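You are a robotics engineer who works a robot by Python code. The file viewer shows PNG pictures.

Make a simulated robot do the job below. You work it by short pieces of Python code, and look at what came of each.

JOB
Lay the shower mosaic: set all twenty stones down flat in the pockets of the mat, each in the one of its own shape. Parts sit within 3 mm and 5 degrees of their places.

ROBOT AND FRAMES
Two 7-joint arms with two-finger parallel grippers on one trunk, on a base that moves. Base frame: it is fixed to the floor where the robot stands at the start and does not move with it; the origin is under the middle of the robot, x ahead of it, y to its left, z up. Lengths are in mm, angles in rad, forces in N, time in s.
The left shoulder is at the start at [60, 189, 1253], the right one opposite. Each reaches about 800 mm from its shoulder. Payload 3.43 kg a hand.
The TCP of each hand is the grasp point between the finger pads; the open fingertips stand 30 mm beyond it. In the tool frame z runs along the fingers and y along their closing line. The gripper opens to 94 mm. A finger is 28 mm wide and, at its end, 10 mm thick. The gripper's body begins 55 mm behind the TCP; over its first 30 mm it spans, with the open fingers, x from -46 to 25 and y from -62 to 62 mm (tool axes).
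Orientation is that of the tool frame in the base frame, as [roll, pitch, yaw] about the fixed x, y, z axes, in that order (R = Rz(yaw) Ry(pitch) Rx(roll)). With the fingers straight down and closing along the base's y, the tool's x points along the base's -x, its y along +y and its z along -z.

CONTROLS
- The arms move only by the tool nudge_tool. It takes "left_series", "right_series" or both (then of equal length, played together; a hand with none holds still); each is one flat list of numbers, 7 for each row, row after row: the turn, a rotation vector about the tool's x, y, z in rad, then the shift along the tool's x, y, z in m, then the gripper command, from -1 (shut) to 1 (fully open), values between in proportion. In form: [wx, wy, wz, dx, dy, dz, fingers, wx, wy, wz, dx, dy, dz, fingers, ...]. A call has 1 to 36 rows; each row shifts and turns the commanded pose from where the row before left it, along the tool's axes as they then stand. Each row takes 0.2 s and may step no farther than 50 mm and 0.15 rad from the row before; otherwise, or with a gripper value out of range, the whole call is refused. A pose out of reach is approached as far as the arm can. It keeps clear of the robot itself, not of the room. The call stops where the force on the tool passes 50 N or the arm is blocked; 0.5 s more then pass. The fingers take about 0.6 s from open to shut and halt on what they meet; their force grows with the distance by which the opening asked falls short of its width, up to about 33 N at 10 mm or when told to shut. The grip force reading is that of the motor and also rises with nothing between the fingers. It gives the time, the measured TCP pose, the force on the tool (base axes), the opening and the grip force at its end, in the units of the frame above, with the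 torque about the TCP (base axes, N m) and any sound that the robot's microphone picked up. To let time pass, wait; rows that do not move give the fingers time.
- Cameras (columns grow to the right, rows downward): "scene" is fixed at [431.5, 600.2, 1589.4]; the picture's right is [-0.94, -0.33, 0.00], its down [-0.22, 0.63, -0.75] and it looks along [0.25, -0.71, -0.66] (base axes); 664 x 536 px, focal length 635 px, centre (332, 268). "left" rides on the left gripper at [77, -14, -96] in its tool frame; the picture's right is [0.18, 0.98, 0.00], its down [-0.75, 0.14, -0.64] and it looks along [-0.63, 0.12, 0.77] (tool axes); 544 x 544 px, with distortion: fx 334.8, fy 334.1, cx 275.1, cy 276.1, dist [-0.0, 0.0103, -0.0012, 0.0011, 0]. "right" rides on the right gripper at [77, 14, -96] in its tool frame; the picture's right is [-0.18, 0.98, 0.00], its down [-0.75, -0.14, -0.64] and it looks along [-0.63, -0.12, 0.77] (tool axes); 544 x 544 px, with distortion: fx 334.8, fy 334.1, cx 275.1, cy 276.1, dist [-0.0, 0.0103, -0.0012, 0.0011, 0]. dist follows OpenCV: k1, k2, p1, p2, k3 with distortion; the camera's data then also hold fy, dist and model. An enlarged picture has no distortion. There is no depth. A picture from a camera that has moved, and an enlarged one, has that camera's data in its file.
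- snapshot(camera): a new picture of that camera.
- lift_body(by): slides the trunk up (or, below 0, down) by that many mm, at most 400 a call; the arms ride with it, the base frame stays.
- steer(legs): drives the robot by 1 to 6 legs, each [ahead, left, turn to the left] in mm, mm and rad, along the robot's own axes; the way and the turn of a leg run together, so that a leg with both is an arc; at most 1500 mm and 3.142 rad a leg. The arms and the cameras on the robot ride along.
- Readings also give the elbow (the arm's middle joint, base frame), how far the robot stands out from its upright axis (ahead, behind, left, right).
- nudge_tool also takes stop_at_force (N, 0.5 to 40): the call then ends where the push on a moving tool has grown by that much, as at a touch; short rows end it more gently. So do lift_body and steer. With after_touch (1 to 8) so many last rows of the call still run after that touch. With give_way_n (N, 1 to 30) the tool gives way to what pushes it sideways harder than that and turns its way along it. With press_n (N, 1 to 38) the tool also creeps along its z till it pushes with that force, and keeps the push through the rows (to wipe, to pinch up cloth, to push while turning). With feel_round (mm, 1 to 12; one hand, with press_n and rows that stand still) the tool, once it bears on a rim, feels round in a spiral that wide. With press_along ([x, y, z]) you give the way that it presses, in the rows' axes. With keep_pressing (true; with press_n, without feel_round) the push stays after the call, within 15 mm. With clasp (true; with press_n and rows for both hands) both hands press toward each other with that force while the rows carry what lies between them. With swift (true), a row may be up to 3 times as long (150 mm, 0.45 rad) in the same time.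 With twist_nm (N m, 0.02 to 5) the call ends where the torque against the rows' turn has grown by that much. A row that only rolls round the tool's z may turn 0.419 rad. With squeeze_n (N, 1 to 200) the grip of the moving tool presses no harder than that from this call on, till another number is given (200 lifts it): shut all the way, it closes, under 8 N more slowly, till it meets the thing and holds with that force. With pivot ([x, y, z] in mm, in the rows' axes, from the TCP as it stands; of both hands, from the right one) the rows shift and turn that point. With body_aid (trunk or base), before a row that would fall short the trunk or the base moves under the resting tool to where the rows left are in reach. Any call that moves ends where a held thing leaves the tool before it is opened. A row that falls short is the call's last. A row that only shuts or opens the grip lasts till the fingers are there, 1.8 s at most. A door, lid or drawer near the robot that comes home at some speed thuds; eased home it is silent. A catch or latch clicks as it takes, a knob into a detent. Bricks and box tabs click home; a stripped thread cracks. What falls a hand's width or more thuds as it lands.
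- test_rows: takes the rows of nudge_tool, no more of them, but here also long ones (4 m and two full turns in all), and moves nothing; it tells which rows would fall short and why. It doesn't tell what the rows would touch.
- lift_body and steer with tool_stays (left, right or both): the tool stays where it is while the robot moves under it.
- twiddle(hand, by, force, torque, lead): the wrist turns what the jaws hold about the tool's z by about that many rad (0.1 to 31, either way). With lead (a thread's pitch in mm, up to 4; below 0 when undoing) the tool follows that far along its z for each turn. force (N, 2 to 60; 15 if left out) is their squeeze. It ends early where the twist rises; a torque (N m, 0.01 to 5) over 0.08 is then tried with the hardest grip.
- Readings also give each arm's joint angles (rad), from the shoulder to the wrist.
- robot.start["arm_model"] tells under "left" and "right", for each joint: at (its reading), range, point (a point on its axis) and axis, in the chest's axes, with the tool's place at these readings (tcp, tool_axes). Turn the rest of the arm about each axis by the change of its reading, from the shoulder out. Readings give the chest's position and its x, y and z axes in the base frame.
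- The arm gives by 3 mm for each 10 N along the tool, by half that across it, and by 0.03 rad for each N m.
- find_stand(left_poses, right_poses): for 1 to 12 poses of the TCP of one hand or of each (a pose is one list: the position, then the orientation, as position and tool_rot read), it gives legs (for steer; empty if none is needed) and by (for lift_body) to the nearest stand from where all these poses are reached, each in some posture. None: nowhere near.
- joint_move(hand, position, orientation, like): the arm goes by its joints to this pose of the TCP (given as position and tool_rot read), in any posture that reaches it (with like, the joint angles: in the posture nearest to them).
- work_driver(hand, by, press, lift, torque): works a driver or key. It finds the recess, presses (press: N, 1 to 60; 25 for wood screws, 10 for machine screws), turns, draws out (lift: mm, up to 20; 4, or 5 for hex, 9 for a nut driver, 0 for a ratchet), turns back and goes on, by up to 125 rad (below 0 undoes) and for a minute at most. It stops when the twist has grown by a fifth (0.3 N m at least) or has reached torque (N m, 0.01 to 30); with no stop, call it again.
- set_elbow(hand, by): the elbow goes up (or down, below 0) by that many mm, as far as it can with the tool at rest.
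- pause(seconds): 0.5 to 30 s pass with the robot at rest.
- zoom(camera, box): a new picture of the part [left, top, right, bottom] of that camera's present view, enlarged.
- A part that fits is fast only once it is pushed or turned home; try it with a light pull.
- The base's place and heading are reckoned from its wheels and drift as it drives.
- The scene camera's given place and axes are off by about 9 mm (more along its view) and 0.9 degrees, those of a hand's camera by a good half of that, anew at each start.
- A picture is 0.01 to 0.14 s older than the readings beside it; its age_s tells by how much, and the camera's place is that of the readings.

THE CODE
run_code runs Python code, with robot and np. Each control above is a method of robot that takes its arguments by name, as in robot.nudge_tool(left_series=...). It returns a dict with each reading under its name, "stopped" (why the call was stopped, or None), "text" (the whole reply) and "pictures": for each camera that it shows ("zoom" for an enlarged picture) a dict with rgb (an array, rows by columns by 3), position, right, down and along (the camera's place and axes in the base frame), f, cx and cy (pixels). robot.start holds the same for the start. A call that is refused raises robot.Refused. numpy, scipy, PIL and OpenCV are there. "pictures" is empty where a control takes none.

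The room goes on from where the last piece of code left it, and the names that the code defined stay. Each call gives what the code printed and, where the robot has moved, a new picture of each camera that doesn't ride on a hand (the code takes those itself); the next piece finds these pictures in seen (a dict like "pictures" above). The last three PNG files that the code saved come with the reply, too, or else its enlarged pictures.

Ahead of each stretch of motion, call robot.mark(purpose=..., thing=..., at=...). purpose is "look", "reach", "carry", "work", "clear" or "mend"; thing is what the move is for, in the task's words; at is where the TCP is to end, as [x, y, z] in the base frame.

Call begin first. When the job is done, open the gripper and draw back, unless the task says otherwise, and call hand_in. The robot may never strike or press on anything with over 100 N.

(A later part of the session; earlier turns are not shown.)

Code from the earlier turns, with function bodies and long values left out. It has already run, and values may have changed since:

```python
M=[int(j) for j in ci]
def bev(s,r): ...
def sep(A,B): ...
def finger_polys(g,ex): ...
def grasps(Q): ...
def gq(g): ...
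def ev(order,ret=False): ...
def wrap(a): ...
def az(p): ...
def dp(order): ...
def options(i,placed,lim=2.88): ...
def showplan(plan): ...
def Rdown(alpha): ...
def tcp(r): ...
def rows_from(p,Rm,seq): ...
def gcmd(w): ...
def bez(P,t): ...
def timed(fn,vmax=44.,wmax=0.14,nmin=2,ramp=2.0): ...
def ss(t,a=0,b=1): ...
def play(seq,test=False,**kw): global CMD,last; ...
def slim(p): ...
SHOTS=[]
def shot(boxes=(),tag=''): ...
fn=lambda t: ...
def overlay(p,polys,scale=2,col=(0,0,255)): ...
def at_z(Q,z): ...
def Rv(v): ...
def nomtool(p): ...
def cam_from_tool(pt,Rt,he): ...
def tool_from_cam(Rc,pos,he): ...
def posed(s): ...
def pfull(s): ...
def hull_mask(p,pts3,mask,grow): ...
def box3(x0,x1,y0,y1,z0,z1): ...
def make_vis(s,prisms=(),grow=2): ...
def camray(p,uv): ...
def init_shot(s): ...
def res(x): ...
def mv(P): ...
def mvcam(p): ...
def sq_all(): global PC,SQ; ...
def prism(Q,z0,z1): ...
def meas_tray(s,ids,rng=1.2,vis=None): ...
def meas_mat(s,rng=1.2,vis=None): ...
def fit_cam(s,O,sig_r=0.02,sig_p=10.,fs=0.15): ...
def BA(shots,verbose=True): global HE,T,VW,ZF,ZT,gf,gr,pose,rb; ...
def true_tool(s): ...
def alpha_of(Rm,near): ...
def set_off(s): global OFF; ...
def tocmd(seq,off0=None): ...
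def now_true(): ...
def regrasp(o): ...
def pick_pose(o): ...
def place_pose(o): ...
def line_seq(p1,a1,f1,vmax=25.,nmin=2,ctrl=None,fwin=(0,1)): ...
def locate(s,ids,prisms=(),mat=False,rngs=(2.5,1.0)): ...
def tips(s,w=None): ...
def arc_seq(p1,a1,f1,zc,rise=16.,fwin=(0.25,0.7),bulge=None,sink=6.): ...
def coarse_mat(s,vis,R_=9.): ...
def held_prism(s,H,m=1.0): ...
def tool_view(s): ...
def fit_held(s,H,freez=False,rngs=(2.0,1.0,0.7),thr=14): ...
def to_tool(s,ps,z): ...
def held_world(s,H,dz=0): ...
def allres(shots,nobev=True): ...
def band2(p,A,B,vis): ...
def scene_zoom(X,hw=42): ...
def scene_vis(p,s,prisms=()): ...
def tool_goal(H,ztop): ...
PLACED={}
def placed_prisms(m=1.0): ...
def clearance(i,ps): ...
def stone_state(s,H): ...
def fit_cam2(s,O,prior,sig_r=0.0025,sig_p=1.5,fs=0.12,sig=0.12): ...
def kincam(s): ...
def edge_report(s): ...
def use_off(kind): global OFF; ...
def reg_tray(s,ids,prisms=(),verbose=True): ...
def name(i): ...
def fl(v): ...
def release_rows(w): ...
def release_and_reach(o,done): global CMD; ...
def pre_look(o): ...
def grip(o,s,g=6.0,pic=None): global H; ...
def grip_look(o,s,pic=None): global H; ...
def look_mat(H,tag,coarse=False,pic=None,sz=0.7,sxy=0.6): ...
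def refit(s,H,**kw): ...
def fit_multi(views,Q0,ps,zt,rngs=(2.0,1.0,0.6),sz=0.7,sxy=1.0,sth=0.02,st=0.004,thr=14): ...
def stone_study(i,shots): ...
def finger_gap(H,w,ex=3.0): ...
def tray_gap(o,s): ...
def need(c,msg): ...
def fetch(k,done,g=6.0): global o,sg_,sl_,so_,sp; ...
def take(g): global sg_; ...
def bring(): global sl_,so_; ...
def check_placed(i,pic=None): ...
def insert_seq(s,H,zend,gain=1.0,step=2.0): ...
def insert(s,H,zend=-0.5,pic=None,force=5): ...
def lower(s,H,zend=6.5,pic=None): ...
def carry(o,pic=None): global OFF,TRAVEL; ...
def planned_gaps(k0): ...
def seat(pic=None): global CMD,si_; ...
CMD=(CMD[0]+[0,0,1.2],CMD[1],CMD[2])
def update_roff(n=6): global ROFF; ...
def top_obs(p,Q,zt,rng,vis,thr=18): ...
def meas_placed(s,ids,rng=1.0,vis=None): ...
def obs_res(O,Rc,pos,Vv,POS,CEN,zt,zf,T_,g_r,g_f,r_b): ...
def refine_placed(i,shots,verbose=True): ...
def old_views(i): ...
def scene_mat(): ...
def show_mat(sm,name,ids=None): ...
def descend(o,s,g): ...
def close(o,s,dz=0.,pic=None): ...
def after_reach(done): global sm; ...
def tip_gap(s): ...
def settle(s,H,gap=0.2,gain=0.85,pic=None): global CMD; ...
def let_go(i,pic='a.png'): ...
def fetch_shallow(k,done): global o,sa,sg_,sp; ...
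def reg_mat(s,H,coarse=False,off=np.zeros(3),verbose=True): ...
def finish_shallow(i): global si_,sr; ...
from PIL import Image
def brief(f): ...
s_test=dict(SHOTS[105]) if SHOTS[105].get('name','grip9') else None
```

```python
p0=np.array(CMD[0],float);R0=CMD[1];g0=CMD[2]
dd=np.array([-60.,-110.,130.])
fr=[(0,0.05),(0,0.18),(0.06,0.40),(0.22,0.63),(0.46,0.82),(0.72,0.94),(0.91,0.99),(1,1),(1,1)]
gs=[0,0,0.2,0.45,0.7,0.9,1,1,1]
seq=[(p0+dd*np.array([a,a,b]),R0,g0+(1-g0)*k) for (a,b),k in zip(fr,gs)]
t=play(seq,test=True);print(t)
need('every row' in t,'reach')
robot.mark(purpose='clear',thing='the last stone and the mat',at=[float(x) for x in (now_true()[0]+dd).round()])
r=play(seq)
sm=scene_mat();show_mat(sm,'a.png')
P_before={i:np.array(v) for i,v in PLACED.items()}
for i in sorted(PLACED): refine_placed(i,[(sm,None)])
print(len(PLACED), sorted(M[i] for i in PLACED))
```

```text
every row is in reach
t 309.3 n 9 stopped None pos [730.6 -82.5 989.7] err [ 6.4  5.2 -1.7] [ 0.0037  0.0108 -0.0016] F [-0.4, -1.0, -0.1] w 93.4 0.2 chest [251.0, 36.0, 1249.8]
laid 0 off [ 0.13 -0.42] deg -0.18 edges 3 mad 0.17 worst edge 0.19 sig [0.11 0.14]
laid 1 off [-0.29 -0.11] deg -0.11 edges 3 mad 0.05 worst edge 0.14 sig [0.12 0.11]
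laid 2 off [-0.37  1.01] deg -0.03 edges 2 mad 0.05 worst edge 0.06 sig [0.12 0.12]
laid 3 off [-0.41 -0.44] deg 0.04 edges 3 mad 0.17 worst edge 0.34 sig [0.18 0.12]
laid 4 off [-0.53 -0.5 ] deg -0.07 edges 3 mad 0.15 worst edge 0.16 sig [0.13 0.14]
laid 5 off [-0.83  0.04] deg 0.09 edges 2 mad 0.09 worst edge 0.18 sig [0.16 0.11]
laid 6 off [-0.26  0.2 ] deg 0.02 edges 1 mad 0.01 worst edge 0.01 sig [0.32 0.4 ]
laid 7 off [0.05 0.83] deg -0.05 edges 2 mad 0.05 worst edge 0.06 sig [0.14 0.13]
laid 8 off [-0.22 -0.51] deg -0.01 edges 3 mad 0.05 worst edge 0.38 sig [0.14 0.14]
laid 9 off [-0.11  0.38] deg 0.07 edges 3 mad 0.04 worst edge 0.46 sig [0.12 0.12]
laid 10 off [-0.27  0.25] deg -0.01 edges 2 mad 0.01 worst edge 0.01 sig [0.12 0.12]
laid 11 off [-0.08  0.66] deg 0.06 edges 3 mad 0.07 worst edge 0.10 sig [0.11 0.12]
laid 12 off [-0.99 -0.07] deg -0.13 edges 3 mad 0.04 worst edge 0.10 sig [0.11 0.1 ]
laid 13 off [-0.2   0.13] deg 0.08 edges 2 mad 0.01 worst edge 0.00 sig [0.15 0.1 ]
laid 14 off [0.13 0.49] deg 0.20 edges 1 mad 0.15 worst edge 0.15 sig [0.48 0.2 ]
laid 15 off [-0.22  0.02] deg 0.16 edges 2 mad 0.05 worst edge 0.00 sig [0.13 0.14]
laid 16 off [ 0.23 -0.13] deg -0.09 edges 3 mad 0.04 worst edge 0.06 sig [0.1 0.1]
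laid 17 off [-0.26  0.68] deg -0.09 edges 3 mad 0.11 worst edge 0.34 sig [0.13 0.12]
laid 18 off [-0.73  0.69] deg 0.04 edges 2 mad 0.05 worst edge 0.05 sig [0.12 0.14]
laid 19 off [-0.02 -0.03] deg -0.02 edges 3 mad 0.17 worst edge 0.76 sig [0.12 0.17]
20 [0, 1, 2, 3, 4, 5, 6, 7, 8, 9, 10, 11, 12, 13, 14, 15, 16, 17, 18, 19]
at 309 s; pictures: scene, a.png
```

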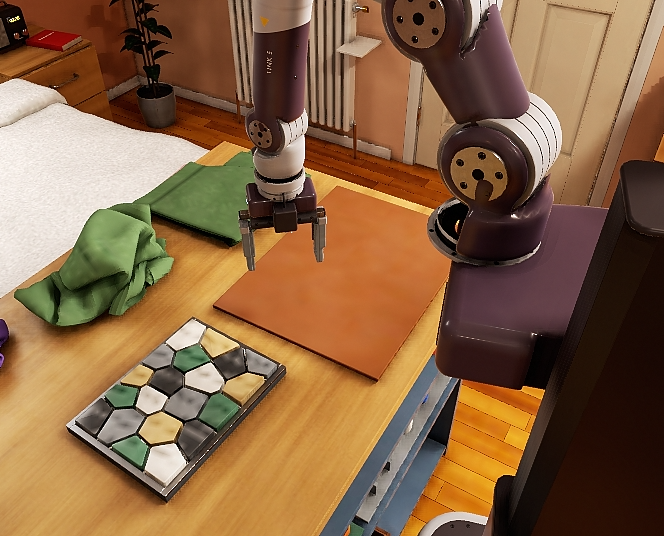

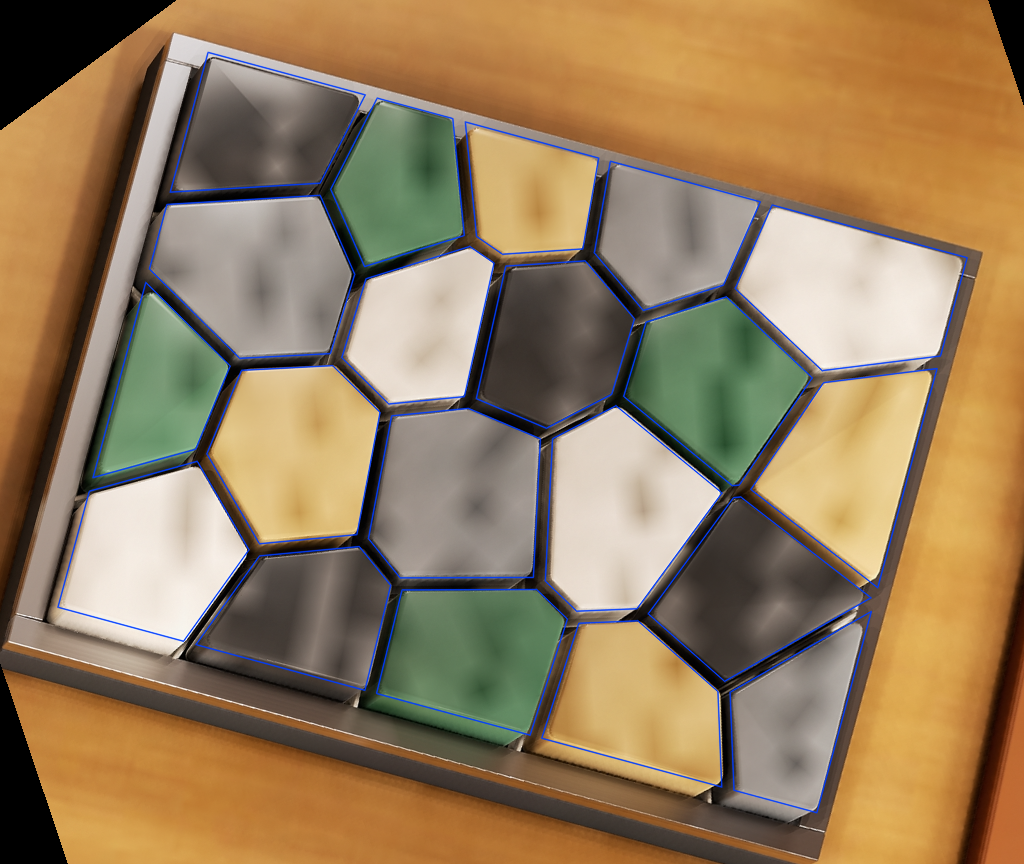

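```python
z=robot.zoom(camera='scene',box=[55,305,295,505])
Image.fromarray(z['pictures']['zoom']['rgb']).resize((1200,1000),Image.LANCZOS).save('a.png')
s=robot.snapshot(camera='left')
Image.fromarray(s['pictures']['left']['rgb']).resize((1000,1000),Image.LANCZOS).save('b.png')
print(s['text'][:1200])
```

```text
taken
at 309 s; pictures: a.png, b.png
```

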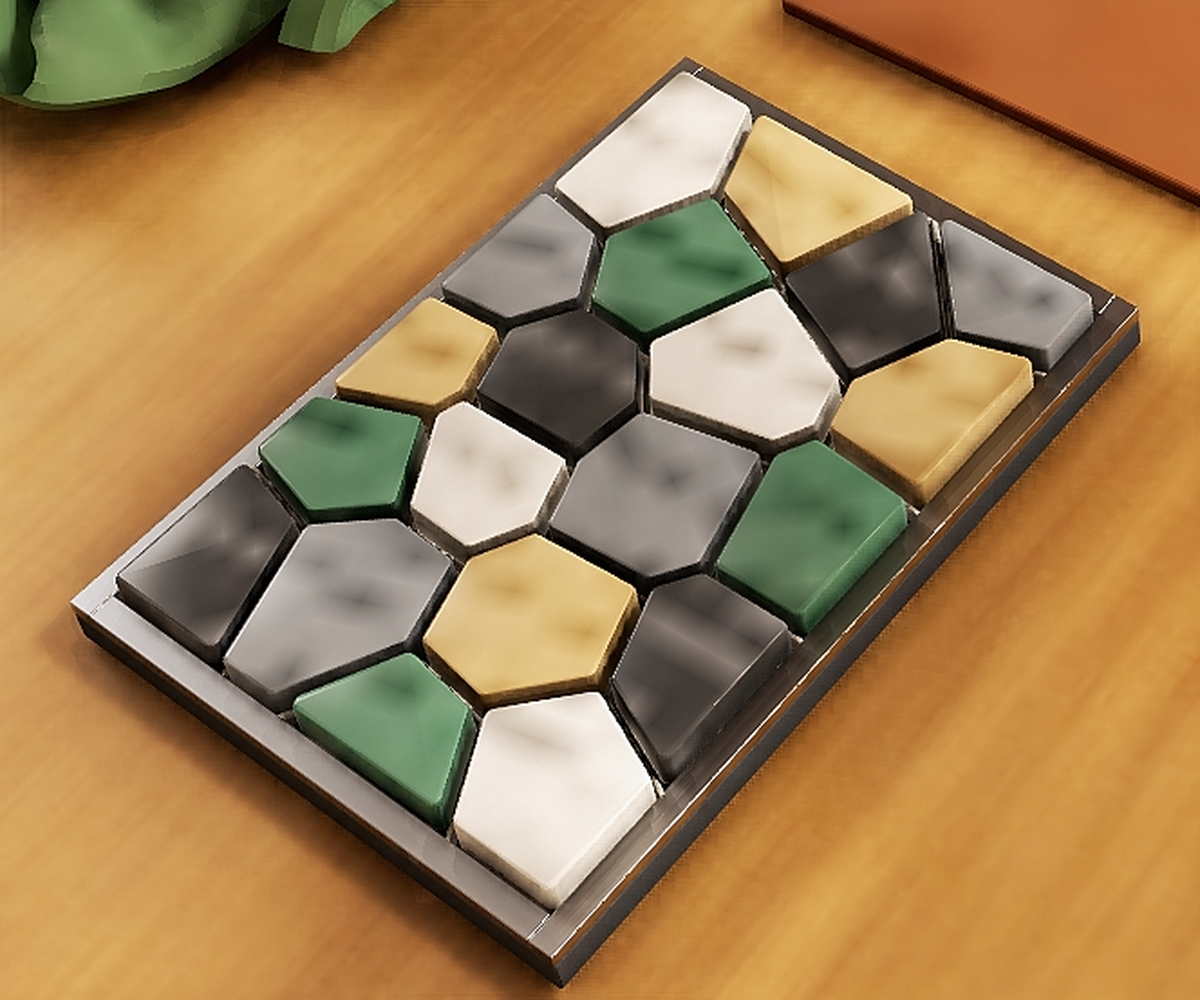

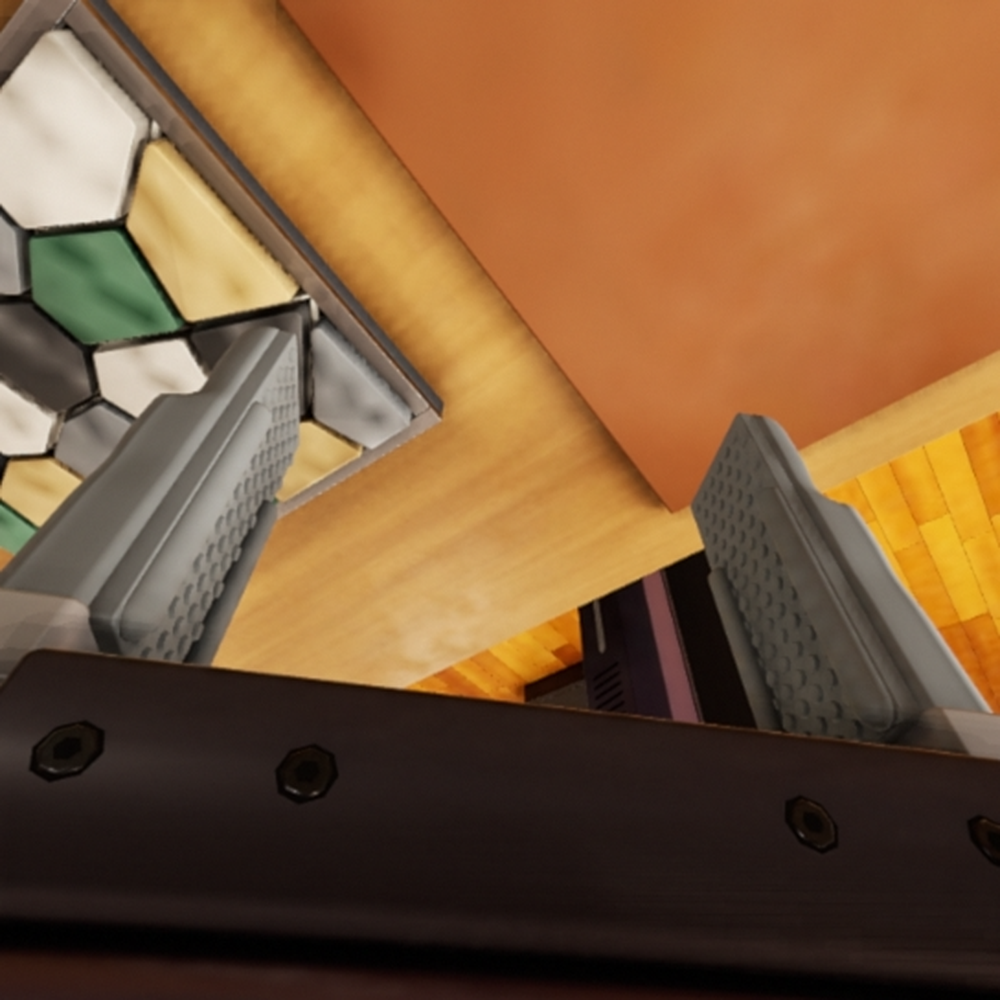

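Request:
hand_in()

```text
Handed in.
```

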